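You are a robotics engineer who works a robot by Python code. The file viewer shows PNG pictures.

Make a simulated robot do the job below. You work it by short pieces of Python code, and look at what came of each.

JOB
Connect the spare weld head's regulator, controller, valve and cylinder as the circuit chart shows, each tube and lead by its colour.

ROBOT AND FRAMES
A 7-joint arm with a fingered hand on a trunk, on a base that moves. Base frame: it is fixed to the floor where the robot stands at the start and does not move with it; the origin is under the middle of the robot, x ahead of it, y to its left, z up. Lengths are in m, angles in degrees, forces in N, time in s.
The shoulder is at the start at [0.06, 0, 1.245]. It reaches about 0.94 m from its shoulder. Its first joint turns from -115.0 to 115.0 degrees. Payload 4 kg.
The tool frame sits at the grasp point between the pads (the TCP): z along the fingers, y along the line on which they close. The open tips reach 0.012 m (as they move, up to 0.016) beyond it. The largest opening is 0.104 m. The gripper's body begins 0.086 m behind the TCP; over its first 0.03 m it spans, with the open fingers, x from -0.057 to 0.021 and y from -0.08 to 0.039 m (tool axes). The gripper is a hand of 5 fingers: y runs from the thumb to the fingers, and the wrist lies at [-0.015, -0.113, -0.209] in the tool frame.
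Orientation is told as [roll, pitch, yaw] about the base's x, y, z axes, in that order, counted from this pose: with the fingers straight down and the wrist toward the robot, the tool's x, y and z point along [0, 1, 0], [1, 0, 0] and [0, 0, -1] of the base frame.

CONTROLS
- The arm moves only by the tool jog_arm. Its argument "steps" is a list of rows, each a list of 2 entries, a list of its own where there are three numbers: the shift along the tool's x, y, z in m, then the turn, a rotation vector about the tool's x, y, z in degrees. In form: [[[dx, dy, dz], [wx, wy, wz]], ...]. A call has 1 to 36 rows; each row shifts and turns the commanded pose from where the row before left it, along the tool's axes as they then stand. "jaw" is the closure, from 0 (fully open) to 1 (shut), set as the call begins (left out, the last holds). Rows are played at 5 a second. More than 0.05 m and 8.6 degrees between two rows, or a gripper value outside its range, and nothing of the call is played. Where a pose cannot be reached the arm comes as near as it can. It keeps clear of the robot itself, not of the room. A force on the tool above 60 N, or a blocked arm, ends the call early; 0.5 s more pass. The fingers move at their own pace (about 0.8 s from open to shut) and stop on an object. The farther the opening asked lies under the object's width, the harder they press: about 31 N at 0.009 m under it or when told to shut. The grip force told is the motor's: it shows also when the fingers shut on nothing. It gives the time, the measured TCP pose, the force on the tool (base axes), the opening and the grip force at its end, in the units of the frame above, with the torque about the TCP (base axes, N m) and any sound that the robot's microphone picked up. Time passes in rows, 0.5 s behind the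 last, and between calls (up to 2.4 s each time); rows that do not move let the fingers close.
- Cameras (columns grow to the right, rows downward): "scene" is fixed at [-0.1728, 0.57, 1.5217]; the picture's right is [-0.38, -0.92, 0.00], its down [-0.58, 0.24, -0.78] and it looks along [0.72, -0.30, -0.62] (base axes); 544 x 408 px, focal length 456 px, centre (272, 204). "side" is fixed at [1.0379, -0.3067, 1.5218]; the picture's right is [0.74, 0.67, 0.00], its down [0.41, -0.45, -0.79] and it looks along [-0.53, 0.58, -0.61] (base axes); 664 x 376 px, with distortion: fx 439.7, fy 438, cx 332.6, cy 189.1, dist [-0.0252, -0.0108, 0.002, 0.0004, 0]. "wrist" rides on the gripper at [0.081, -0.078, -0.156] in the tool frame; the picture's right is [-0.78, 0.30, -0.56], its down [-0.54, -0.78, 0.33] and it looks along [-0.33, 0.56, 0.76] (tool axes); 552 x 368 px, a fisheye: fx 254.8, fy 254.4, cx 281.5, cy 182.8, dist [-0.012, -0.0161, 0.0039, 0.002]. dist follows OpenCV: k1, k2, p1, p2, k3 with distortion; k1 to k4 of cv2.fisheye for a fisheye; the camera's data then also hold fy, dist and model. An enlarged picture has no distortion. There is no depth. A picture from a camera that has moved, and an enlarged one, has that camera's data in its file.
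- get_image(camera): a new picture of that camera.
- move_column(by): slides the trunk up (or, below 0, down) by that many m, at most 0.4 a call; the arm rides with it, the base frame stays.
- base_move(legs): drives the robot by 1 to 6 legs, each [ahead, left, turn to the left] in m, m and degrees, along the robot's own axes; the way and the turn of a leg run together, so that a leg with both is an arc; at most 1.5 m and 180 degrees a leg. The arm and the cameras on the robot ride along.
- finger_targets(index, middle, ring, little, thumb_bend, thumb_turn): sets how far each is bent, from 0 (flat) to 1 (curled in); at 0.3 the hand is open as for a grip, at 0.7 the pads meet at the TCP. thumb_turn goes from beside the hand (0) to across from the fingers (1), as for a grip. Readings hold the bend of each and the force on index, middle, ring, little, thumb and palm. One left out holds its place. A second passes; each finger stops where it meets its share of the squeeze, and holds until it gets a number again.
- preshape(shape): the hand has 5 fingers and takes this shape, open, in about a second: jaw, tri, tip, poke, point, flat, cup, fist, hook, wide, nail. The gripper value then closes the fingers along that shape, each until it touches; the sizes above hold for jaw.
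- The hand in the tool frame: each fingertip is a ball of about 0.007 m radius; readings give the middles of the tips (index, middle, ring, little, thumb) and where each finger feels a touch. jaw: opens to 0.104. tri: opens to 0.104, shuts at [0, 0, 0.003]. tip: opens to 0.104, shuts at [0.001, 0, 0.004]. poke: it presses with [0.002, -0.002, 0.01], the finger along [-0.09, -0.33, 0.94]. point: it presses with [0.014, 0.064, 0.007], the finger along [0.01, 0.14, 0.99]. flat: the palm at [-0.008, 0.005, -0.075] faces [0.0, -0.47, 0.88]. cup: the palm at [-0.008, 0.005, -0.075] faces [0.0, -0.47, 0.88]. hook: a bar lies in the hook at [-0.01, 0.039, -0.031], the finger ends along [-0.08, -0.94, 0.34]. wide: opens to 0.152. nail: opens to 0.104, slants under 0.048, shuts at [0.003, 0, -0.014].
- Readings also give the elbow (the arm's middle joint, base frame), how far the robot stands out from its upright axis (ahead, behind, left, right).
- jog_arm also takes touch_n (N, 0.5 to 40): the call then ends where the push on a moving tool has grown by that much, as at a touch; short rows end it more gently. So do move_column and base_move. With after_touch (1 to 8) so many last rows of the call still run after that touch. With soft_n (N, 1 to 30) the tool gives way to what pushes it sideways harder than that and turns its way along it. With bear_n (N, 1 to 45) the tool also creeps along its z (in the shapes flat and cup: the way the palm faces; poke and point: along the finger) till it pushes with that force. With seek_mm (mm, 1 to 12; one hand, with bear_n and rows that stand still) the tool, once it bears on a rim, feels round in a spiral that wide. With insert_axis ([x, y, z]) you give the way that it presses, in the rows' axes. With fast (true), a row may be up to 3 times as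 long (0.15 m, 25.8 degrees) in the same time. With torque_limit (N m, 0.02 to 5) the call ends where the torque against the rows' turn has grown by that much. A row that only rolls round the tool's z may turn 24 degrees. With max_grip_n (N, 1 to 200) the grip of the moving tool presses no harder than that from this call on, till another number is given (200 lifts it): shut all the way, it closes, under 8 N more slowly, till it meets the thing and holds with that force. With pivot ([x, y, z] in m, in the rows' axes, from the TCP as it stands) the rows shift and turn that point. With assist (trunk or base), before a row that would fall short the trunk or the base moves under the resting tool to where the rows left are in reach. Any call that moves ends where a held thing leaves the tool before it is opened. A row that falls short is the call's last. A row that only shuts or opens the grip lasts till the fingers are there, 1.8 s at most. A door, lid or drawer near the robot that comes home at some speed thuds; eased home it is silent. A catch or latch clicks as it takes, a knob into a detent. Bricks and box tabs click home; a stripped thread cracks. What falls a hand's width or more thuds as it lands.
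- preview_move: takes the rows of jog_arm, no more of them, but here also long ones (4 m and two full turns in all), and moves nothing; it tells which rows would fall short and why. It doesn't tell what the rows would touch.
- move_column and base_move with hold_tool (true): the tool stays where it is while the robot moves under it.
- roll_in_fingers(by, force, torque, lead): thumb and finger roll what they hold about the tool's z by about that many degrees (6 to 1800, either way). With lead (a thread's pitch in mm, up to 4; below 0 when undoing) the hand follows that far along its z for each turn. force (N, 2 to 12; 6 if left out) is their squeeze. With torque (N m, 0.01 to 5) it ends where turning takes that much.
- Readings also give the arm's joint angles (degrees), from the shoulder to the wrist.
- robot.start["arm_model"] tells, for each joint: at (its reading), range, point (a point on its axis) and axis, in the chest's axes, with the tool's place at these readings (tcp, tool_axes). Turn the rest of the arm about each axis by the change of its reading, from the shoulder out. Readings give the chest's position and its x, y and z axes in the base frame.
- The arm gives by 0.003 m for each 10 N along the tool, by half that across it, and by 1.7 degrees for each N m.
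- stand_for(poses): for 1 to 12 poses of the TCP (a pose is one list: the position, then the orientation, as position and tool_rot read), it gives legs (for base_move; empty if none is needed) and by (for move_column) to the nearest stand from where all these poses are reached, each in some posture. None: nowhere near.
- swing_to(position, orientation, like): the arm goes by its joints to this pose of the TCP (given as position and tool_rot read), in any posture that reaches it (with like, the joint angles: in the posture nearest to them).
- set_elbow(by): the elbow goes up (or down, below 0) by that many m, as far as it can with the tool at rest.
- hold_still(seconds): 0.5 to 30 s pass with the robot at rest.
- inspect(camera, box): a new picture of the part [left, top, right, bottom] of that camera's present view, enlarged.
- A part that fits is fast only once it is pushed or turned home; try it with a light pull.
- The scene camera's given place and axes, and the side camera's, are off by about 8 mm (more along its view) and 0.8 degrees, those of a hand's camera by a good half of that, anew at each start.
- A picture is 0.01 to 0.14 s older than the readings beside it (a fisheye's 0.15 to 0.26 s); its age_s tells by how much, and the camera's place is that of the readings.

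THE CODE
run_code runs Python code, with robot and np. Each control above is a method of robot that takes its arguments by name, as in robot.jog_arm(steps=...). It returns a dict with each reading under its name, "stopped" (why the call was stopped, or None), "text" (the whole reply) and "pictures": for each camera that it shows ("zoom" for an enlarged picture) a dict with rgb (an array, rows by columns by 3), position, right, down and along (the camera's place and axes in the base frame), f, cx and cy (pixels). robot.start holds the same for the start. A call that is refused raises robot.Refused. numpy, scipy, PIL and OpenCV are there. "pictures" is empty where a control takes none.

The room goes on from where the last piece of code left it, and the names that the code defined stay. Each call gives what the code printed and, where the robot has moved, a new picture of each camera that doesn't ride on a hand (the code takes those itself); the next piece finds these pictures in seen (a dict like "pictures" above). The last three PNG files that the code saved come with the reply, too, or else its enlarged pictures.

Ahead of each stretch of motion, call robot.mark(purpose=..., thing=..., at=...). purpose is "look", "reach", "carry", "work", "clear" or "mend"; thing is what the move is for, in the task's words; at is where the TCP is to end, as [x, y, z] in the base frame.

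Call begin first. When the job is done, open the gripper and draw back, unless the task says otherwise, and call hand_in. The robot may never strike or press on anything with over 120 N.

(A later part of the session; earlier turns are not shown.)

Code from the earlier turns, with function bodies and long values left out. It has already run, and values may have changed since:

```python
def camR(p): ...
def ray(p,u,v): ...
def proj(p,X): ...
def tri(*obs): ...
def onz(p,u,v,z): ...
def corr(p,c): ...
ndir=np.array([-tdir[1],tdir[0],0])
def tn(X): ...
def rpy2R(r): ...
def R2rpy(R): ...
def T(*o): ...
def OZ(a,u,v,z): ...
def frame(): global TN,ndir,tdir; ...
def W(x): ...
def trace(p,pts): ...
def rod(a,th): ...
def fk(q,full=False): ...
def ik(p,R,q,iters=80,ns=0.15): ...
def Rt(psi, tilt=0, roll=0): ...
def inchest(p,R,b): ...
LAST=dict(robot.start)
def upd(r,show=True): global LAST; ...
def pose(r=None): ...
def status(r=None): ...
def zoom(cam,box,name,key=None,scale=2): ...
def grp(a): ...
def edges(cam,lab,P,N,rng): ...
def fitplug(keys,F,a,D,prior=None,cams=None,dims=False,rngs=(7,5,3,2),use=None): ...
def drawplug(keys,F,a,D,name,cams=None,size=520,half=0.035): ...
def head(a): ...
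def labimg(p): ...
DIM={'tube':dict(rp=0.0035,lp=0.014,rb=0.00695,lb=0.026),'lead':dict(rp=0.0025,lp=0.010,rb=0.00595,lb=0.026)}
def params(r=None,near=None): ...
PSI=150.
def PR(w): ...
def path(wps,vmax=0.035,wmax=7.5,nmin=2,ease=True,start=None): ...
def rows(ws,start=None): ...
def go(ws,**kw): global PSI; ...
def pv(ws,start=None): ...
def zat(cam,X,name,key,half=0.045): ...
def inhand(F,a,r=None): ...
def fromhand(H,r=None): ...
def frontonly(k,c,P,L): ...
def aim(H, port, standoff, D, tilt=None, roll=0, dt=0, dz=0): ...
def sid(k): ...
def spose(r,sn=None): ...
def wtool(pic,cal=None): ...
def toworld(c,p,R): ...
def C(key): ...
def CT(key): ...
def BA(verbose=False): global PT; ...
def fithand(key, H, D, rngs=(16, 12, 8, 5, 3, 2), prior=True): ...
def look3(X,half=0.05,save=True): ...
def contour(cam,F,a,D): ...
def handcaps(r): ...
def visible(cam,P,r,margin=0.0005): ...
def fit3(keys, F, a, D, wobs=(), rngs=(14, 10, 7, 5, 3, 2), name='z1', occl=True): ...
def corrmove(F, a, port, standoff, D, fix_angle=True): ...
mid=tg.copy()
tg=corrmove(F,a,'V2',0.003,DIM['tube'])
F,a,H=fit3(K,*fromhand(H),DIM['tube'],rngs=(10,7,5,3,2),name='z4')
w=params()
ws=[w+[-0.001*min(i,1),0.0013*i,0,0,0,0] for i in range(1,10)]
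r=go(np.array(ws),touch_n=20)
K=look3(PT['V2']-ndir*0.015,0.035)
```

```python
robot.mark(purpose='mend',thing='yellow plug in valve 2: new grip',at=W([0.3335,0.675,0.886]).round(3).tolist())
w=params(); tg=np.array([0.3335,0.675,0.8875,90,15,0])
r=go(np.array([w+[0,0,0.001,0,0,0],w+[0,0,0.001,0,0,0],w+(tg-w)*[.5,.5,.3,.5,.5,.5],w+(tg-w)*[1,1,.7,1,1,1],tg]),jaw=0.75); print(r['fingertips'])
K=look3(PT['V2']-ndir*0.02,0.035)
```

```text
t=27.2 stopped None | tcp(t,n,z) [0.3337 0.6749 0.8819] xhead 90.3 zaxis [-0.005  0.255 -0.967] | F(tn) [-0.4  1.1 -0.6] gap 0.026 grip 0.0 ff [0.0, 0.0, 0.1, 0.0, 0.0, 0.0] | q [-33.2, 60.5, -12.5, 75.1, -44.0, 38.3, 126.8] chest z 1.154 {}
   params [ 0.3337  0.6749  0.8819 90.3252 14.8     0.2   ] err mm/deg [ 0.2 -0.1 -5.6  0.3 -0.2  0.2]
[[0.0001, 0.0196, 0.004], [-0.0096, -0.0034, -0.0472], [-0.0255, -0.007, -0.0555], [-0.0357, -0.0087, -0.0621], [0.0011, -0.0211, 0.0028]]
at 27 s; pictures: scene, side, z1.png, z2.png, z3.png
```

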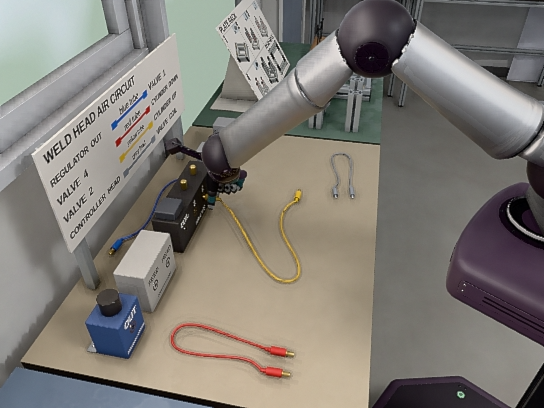

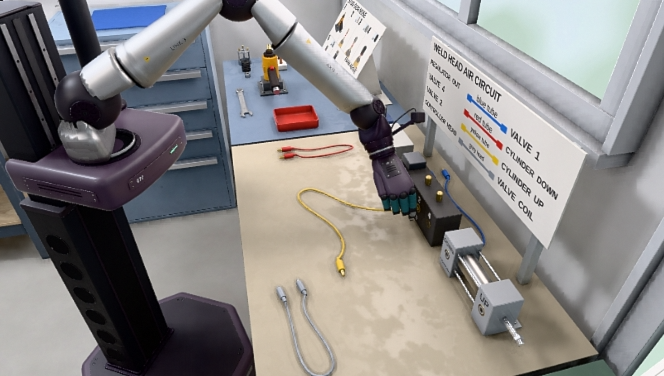

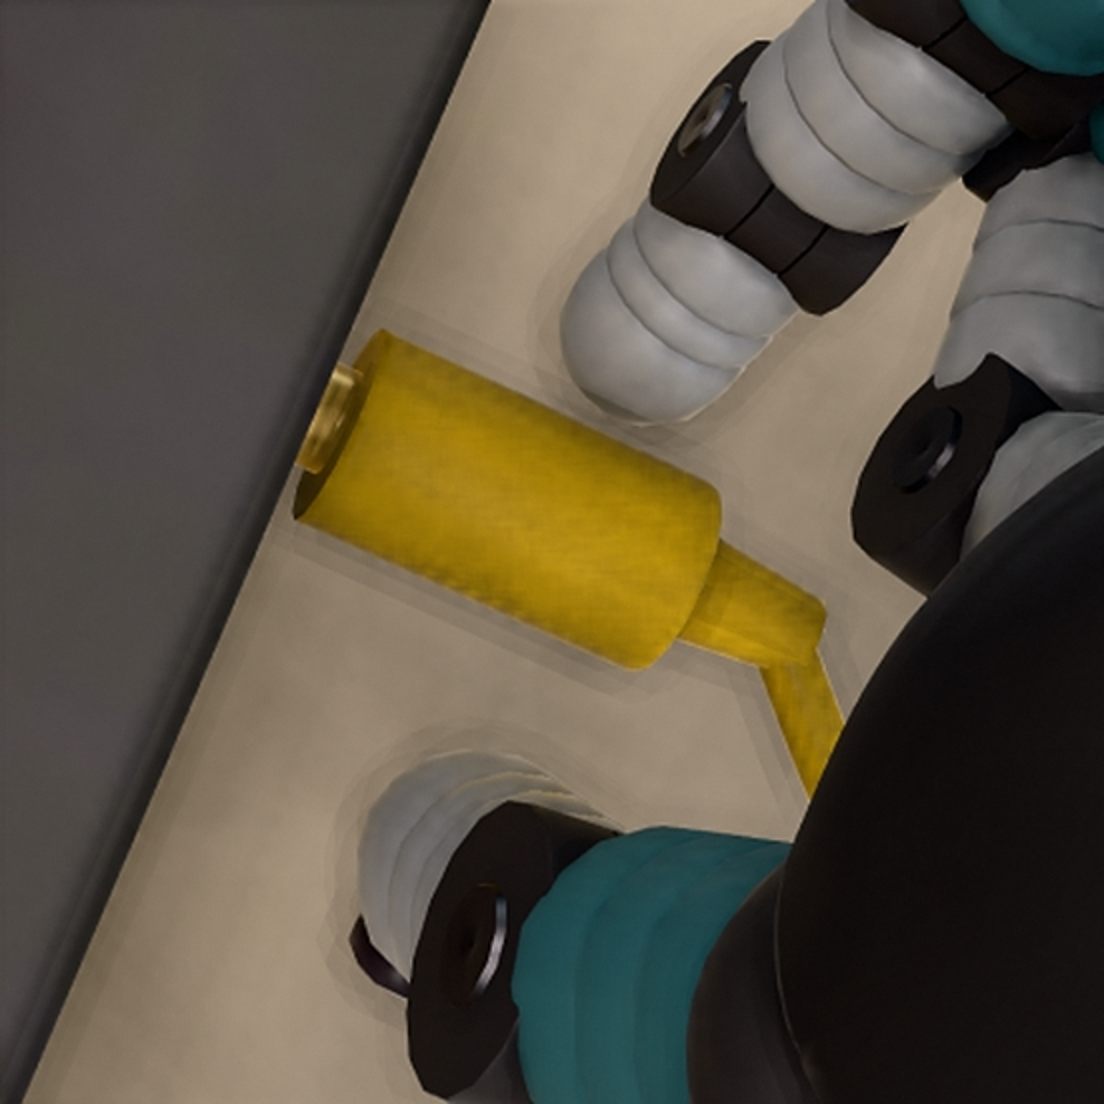

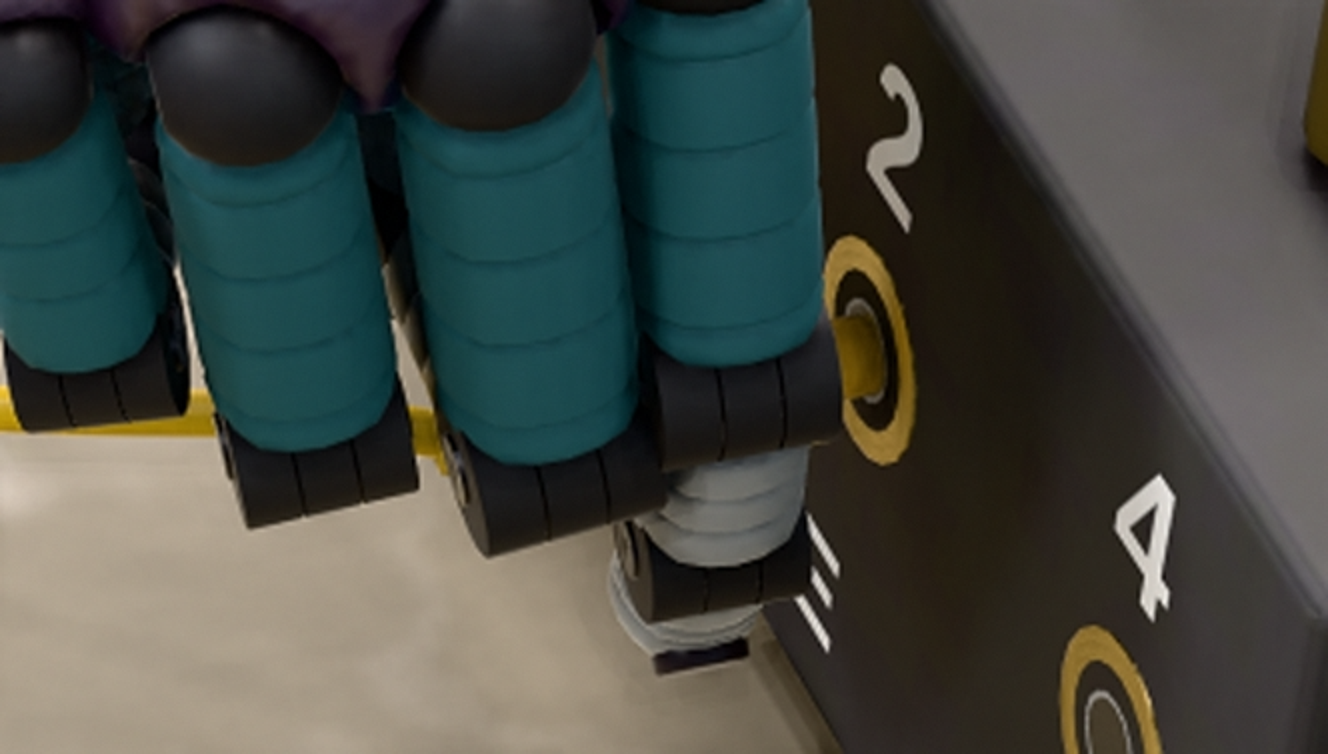

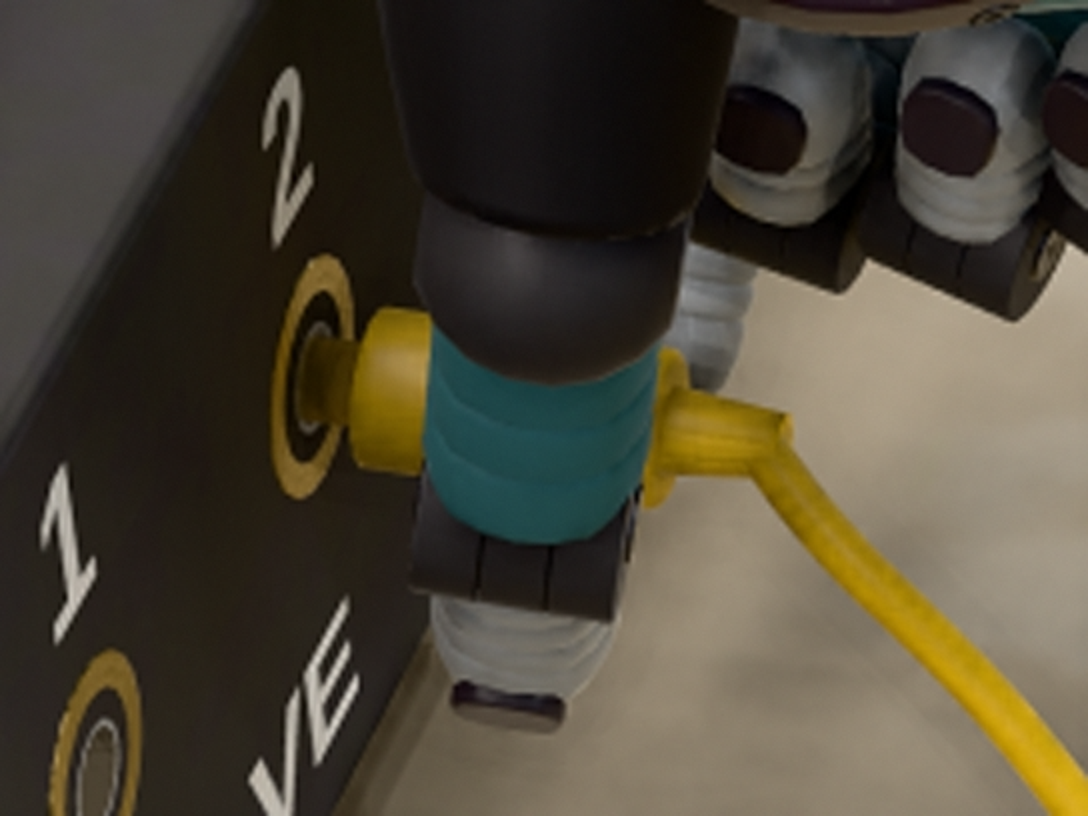

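```python
Z0=[[0,0,0],[0,0,0]]
def rel(d,n=1,rot=(0,0,0)):
    p,R=pose(); return [[(R.T@W(d)/n).round(5).tolist(),list(rot)] for i in range(n)]
def jog(steps,**kw):
    global PSI
    r=upd(robot.jog_arm(steps=steps,**kw),False); status(); PSI=params()[3]
    extra=[l for l in r['text'].split('\n') if not any(l.startswith(k) for k in ('time','position','tool_rot','wrist_','finger','shape','bend','joint','elbow','trunk travel','robot x','stands','chest','stopped in'))]
    print('    tips',r['fingertips'][0],r['fingertips'][4],extra)
    return r
r=jog(rel([0,-0.001,0.005]))
r=jog([Z0]*2,jaw=1.0)
K=look3(PT['V2']-ndir*0.02,0.035)
```

```text
t=27.8 stopped None | tcp(t,n,z) [0.333  0.6744 0.8876] xhead 90.3 zaxis [-0.005  0.255 -0.967] | F(tn) [ 0.8  0.2 -0.1] gap 0.0257 grip 0.0 ff [0.1, 0.0, 0.1, 0.0, 0.1, 0.0] | q [-33.2, 59.8, -12.5, 75.5, -43.9, 38.5, 126.5] chest z 1.154 {}
    tips [0.0001, 0.0196, 0.004] [0.0011, -0.0211, 0.0028] []
t=29.6 stopped None | tcp(t,n,z) [0.3331 0.6741 0.8875] xhead 90.1 zaxis [-0.004  0.257 -0.966] | F(tn) [ 0.3 -0.3 -0.2] gap 0.0072 grip 30.9 ff [29.7, 0.0, 0.1, 0.0, 29.3, 0.1] | q [-33.2, 59.8, -12.5, 75.5, -43.8, 38.5, 126.5] chest z 1.154 {}
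    tips [0.0008, 0.01, 0.0041] [0.0006, -0.0109, 0.002] ['mean force: [0.0, -0.49, 0.15]', 'touch: [[0.0009, 0.0076, 0.0035], -, -, -, [-0.0002, -0.0077, 0.0025]]']
at 30 s; pictures: scene, side, z1.png, z2.png, z3.png
```

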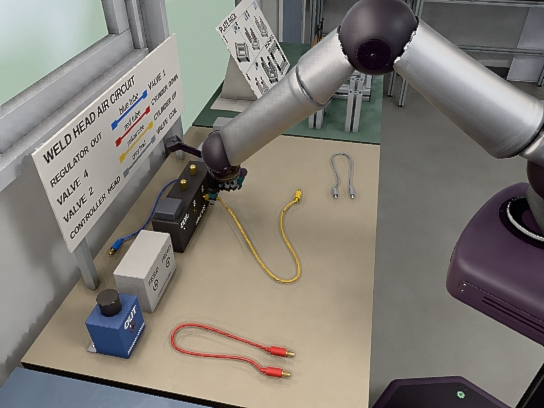

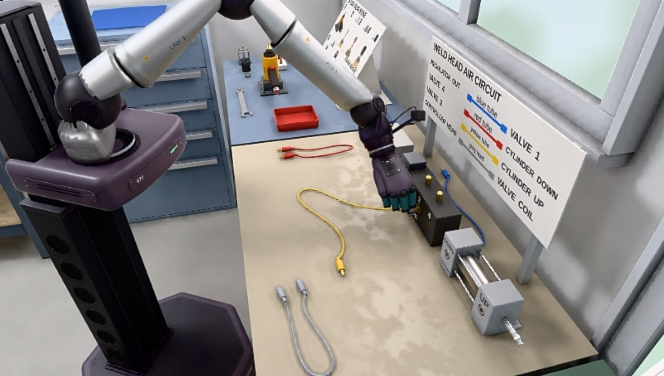

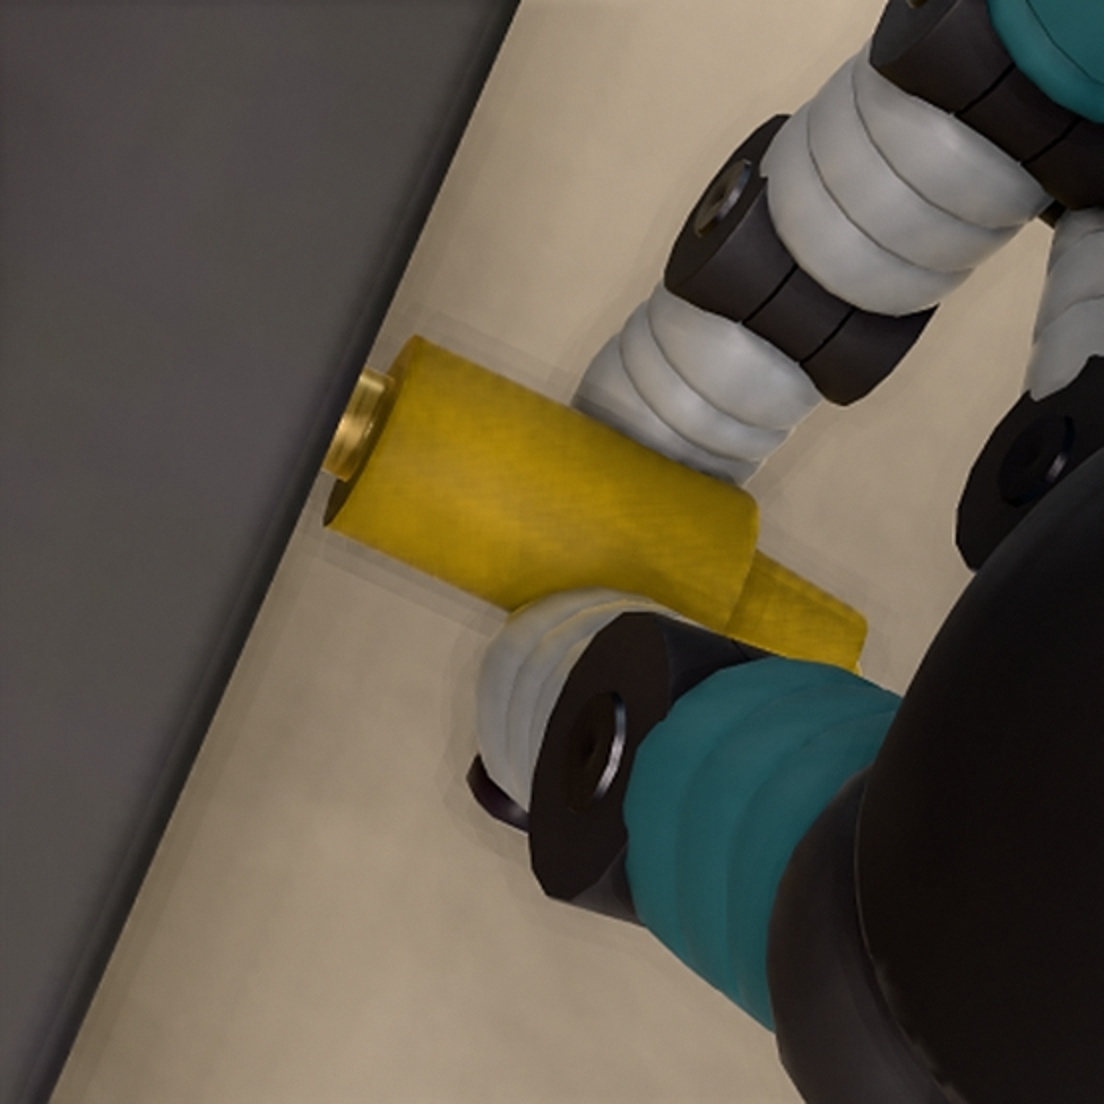

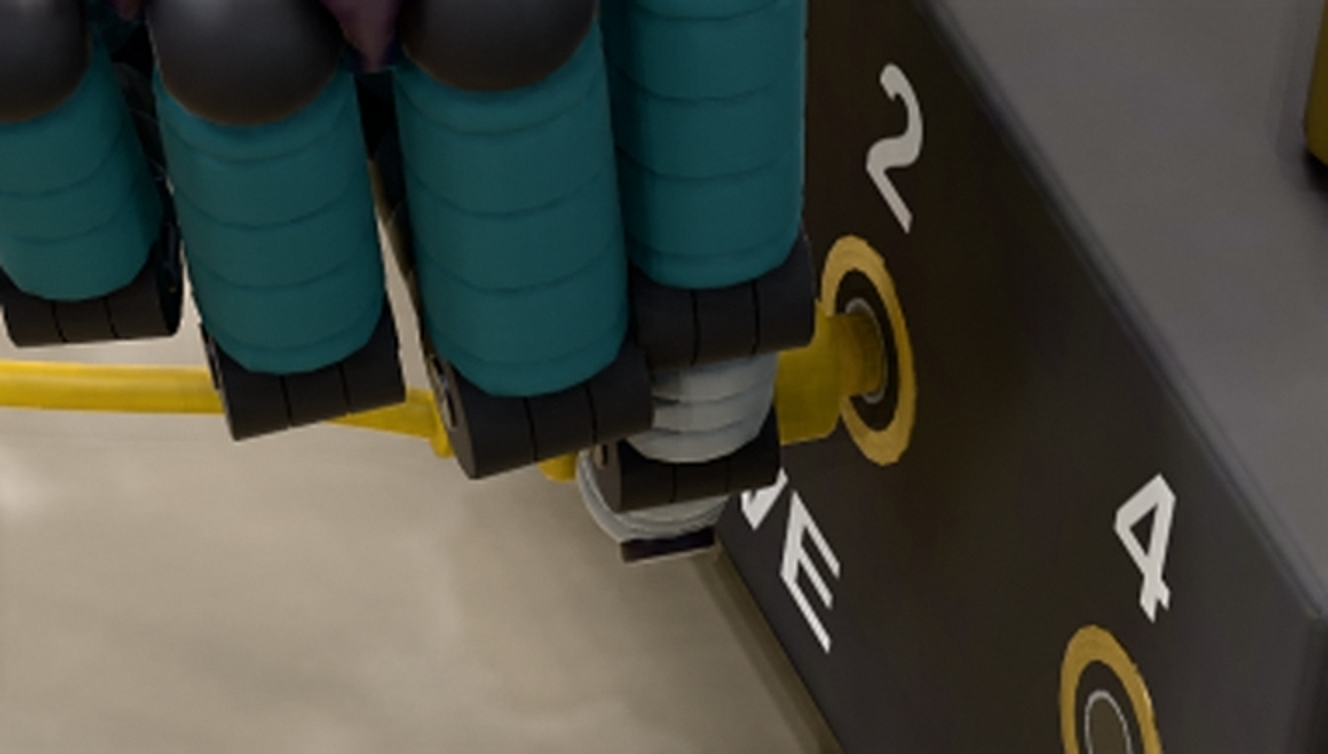

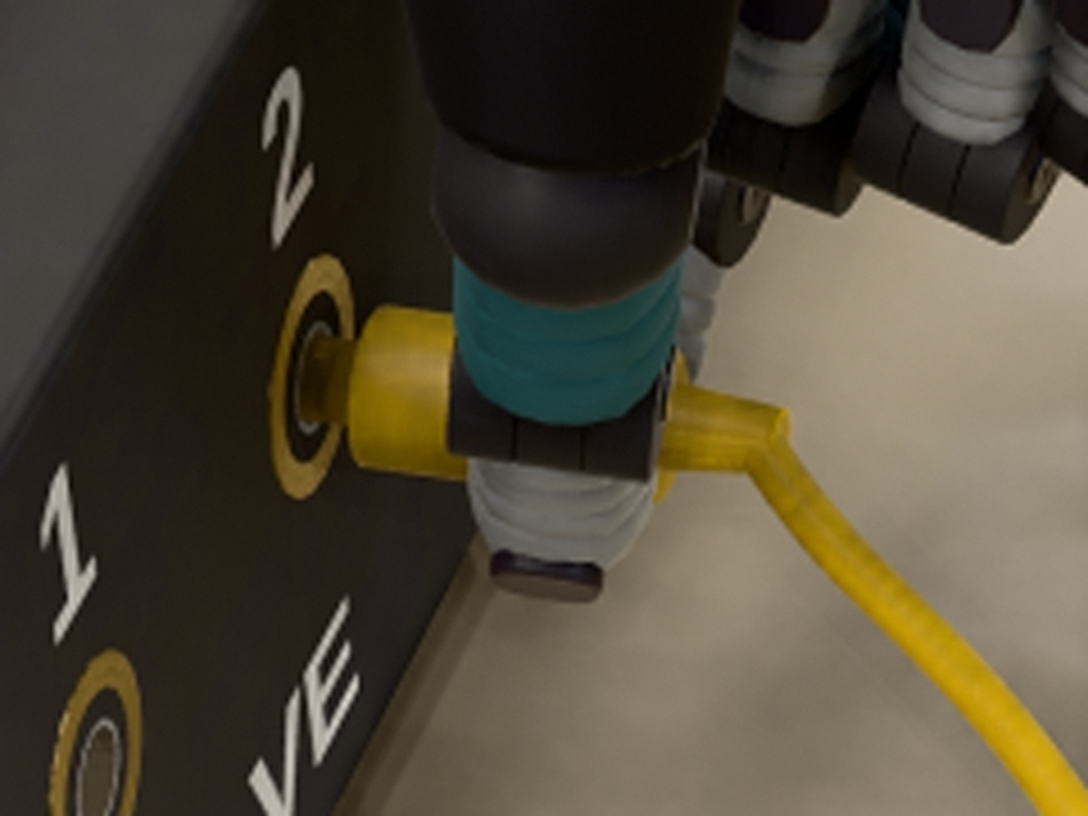

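```python
robot.mark(purpose='work',thing='yellow tube into valve 2',at=W([0.333,0.680,0.8875]).round(3).tolist())
r=jog(rel([0,0.012,0],9),touch_n=22)
K=look3(PT['V2']-ndir*0.02,0.035)
```

```text
t=31.9 stopped None | tcp(t,n,z) [0.3352 0.6775 0.8856] xhead 89.7 zaxis [-0.001  0.244 -0.97 ] | F(tn) [ -0.2 -18.    0. ] gap 0.0071 grip 30.6 ff [27.5, 0.0, 0.1, 0.1, 29.3, 0.0] | q [-32.6, 61.0, -11.8, 73.0, -43.0, 40.4, 124.9] chest z 1.1527 {}
    tips [0.0004, 0.011, 0.0038] [-0.0024, -0.0112, 0.0019] ['touch: [[0.0013, 0.007, 0.0027], -, -, -, [-0.0027, -0.0066, 0.0016]]']
at 32 s; pictures: scene, side, z1.png, z2.png, z3.png
```

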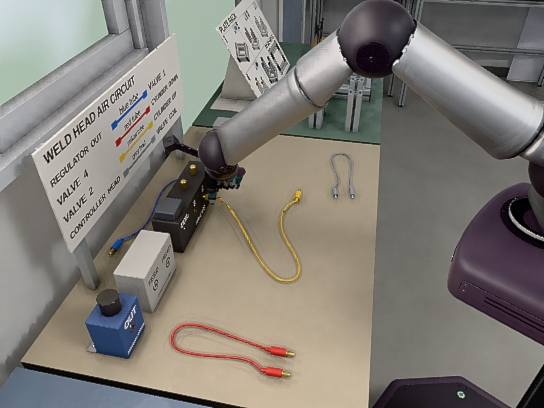

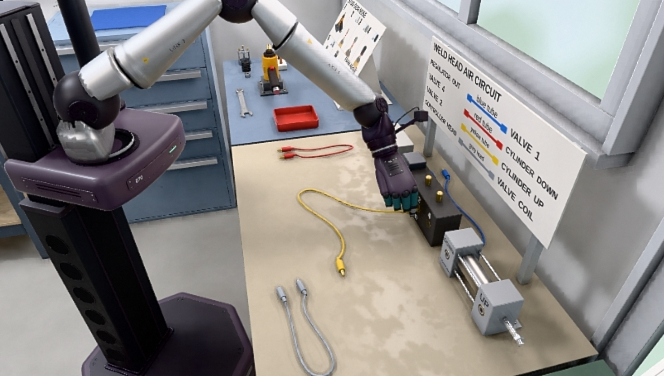

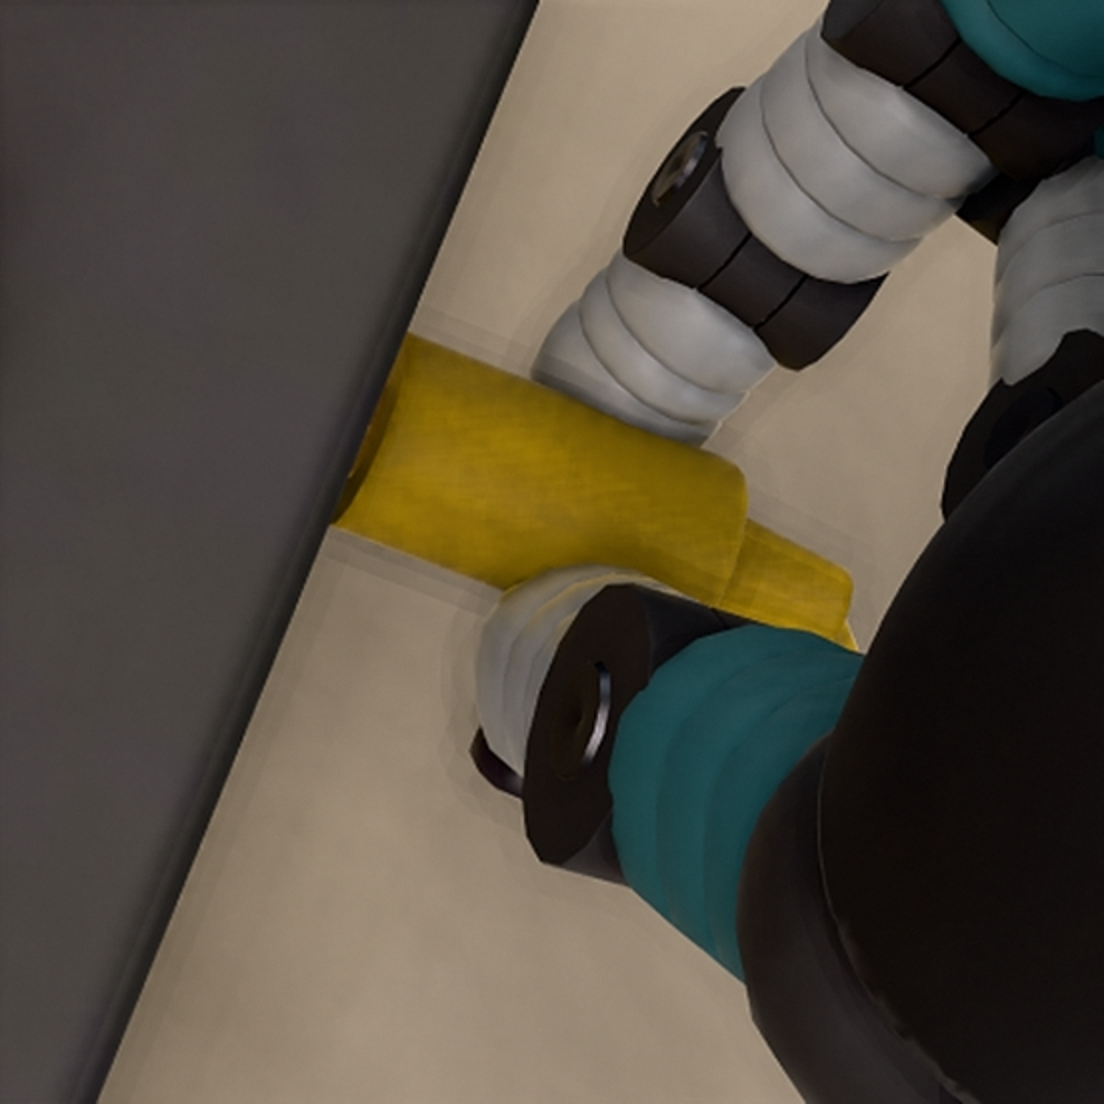

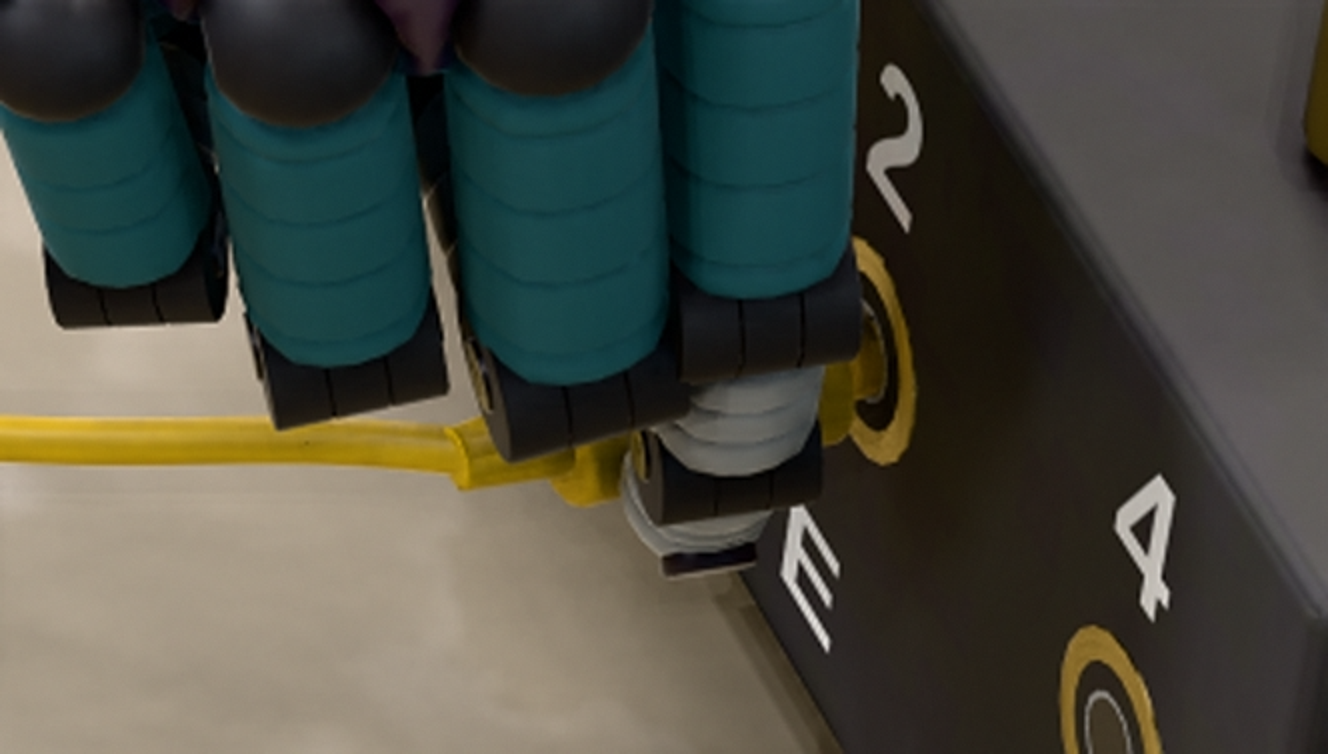

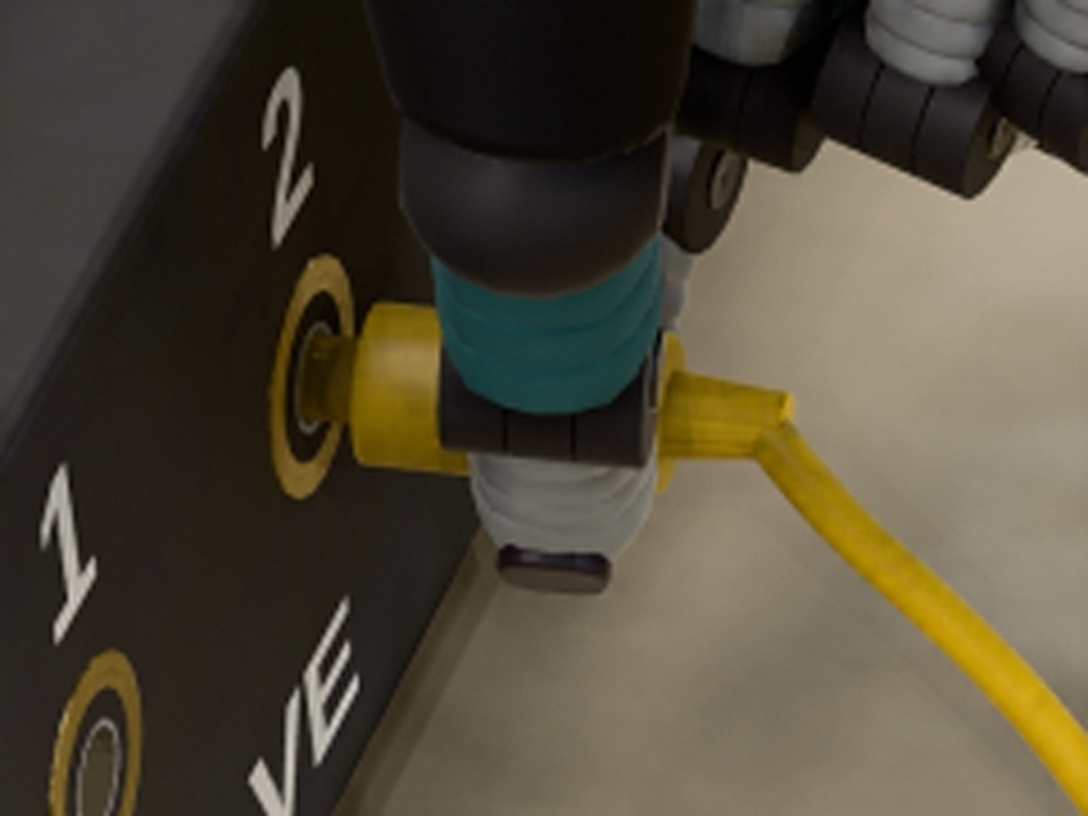

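```python
r=jog(rel([-0.002,0.001,0.0017],1)+rel([-0.001,0.006,0.001],5),touch_n=12); print(r['text'])
K=look3(PT['V2']-ndir*0.02,0.035)
```

```text
t=33.6 stopped None | tcp(t,n,z) [0.3338 0.6824 0.8877] xhead 89.3 zaxis [ 0.003  0.24  -0.971] | F(tn) [  2.8 -20.   -1.2] gap 0.0073 grip 30.6 ff [27.6, 0.0, 0.0, 0.0, 27.5, 0.0] | q [-32.4, 61.6, -11.4, 71.2, -42.2, 41.9, 124.2] chest z 1.1526 {}
    tips [0.002, 0.012, 0.0035] [-0.0081, -0.0092, 0.0013] ['touch: [[-0.0004, 0.0091, 0.0039], -, -, -, [-0.0066, -0.0038, 0.0014]]']
time: 33.6
position: [0.6618, 0.373, 0.8877]
tool_rot: [13.9, 0.0, -35.2]
wrist_force: [-9.0, -18.1, -1.2]
wrist_torque: [0.01, 0.08, -0.2]
finger_gap: 0.0073
finger_force: 30.6
shape: tip
bend: [0.65, 1.0, 1.0, 1.0, 0.66, 1.0]
finger forces: [27.6, 0.0, 0.0, 0.0, 27.5, 0.0]
fingertips: [[0.002, 0.012, 0.0035], [-0.0086, -0.0023, -0.0589], [-0.0246, -0.0042, -0.065], [-0.0367, -0.006, -0.0703], [-0.0081, -0.0092, 0.0013]]
touch: [[-0.0004, 0.0091, 0.0039], -, -, -, [-0.0066, -0.0038, 0.0014]]
joint angles: [-32.4, 61.6, -11.4, 71.2, -42.2, 41.9, 124.2]
elbow: [0.3396, 0.204, 1.3193]
joints allow a turn about the tool's z of: [80.0, -40.0]
trunk travel left (down, up): [-0.734, 0.256]
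robot x, y, heading: [0.1248, -0.0764, 25.2]
stands out: [0.704, 0.276, 0.309, 0.276]
chest position: [0.1229, -0.082, 1.1526]
chest axes: [[0.9032, 0.4293, -0.0001], [-0.4293, 0.9032, -0.0003], [0.0, 0.0003, 1.0]]
at 34 s; pictures: scene, side, z1.png, z2.png, z3.png
```

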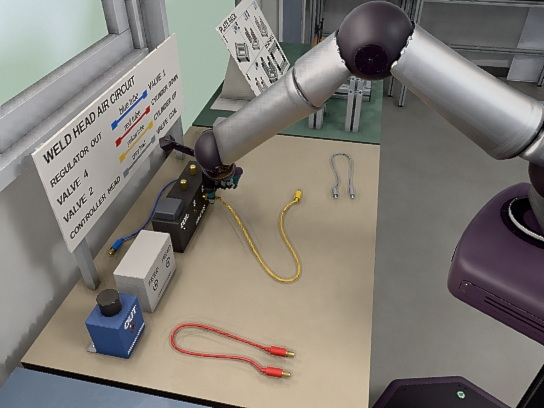

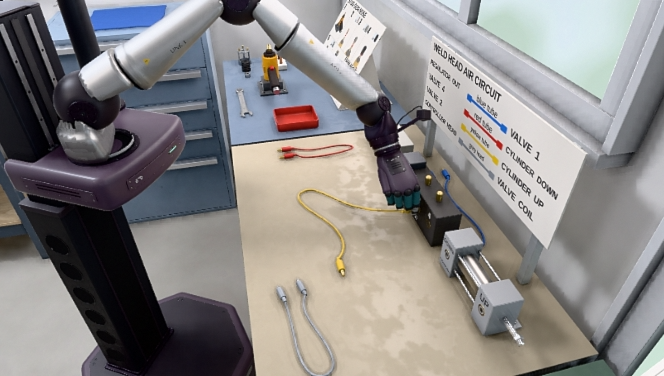

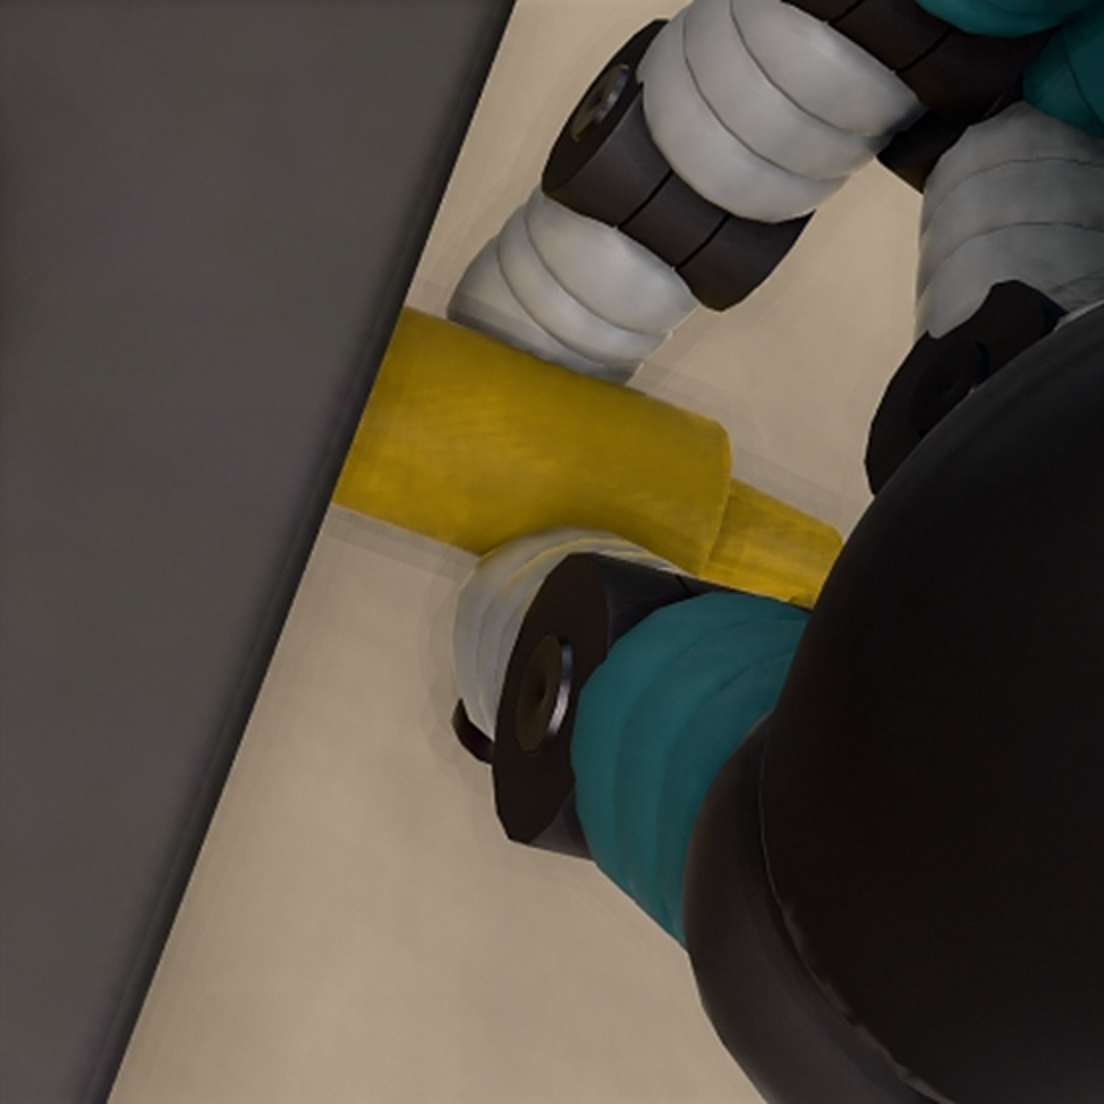

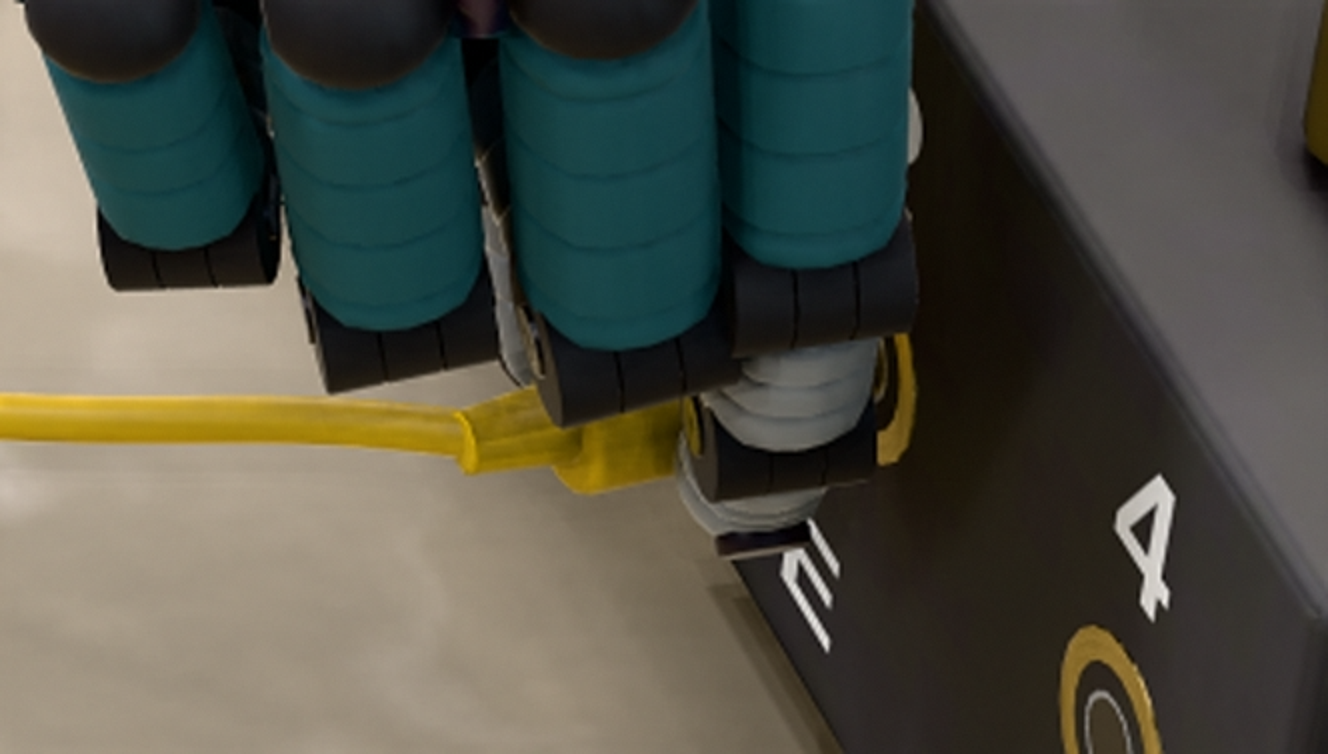

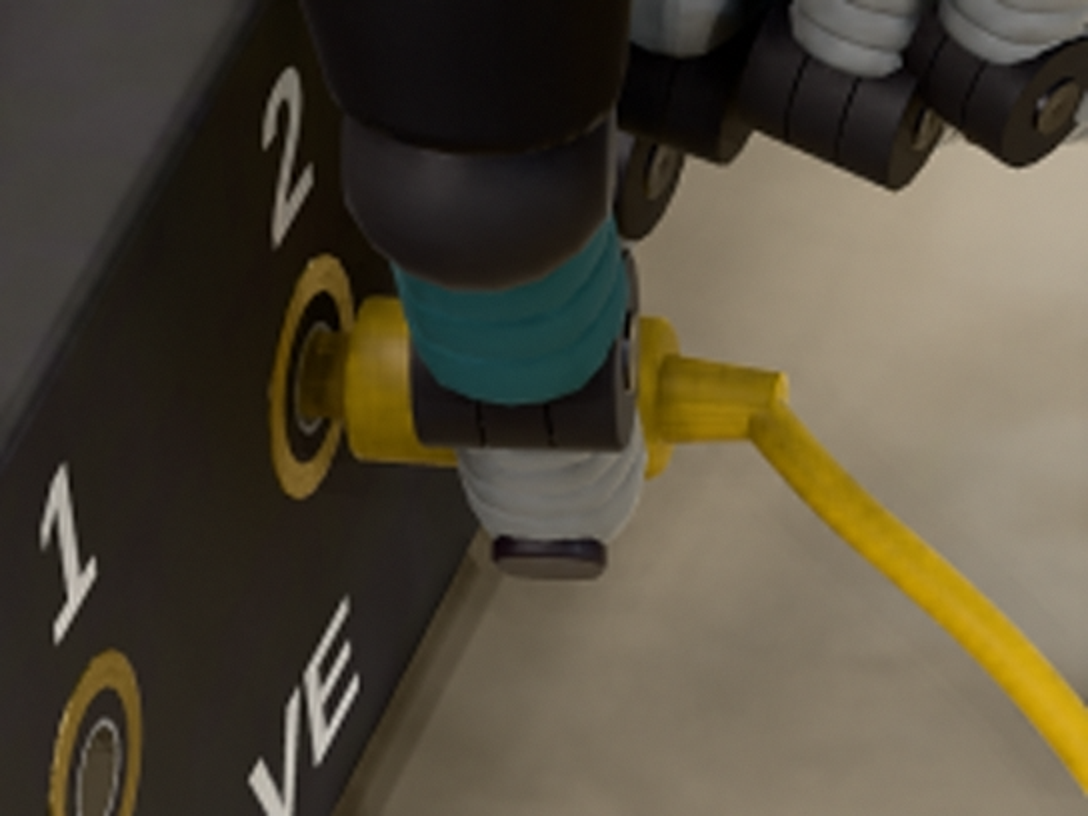

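```python
KL=K
r=jog(rel([0.002,-0.011,-0.002],3)+[Z0]*2)
K=look3(PT['V2']-ndir*0.02,0.035)
```

```text
t=34.7 stopped None | tcp(t,n,z) [0.3334 0.6807 0.8877] xhead 89.9 zaxis [-0.001  0.252 -0.968] | F(tn) [ 1.  -4.1  0. ] gap 0.0073 grip 31.2 ff [28.6, 0.0, 0.0, 0.1, 27.9, 0.1] | q [-32.9, 60.7, -12.2, 73.3, -42.9, 39.8, 125.3] chest z 1.1526 {}
    tips [0.002, 0.012, 0.0035] [-0.0048, -0.0091, 0.001] ['mean force: [-1.91, -4.8, -0.28]', 'touch: [[0.0008, 0.0093, 0.0033], -, -, -, [-0.0048, -0.0039, 0.002]]']
at 35 s; pictures: scene, side, z1.png, z2.png, z3.png
```

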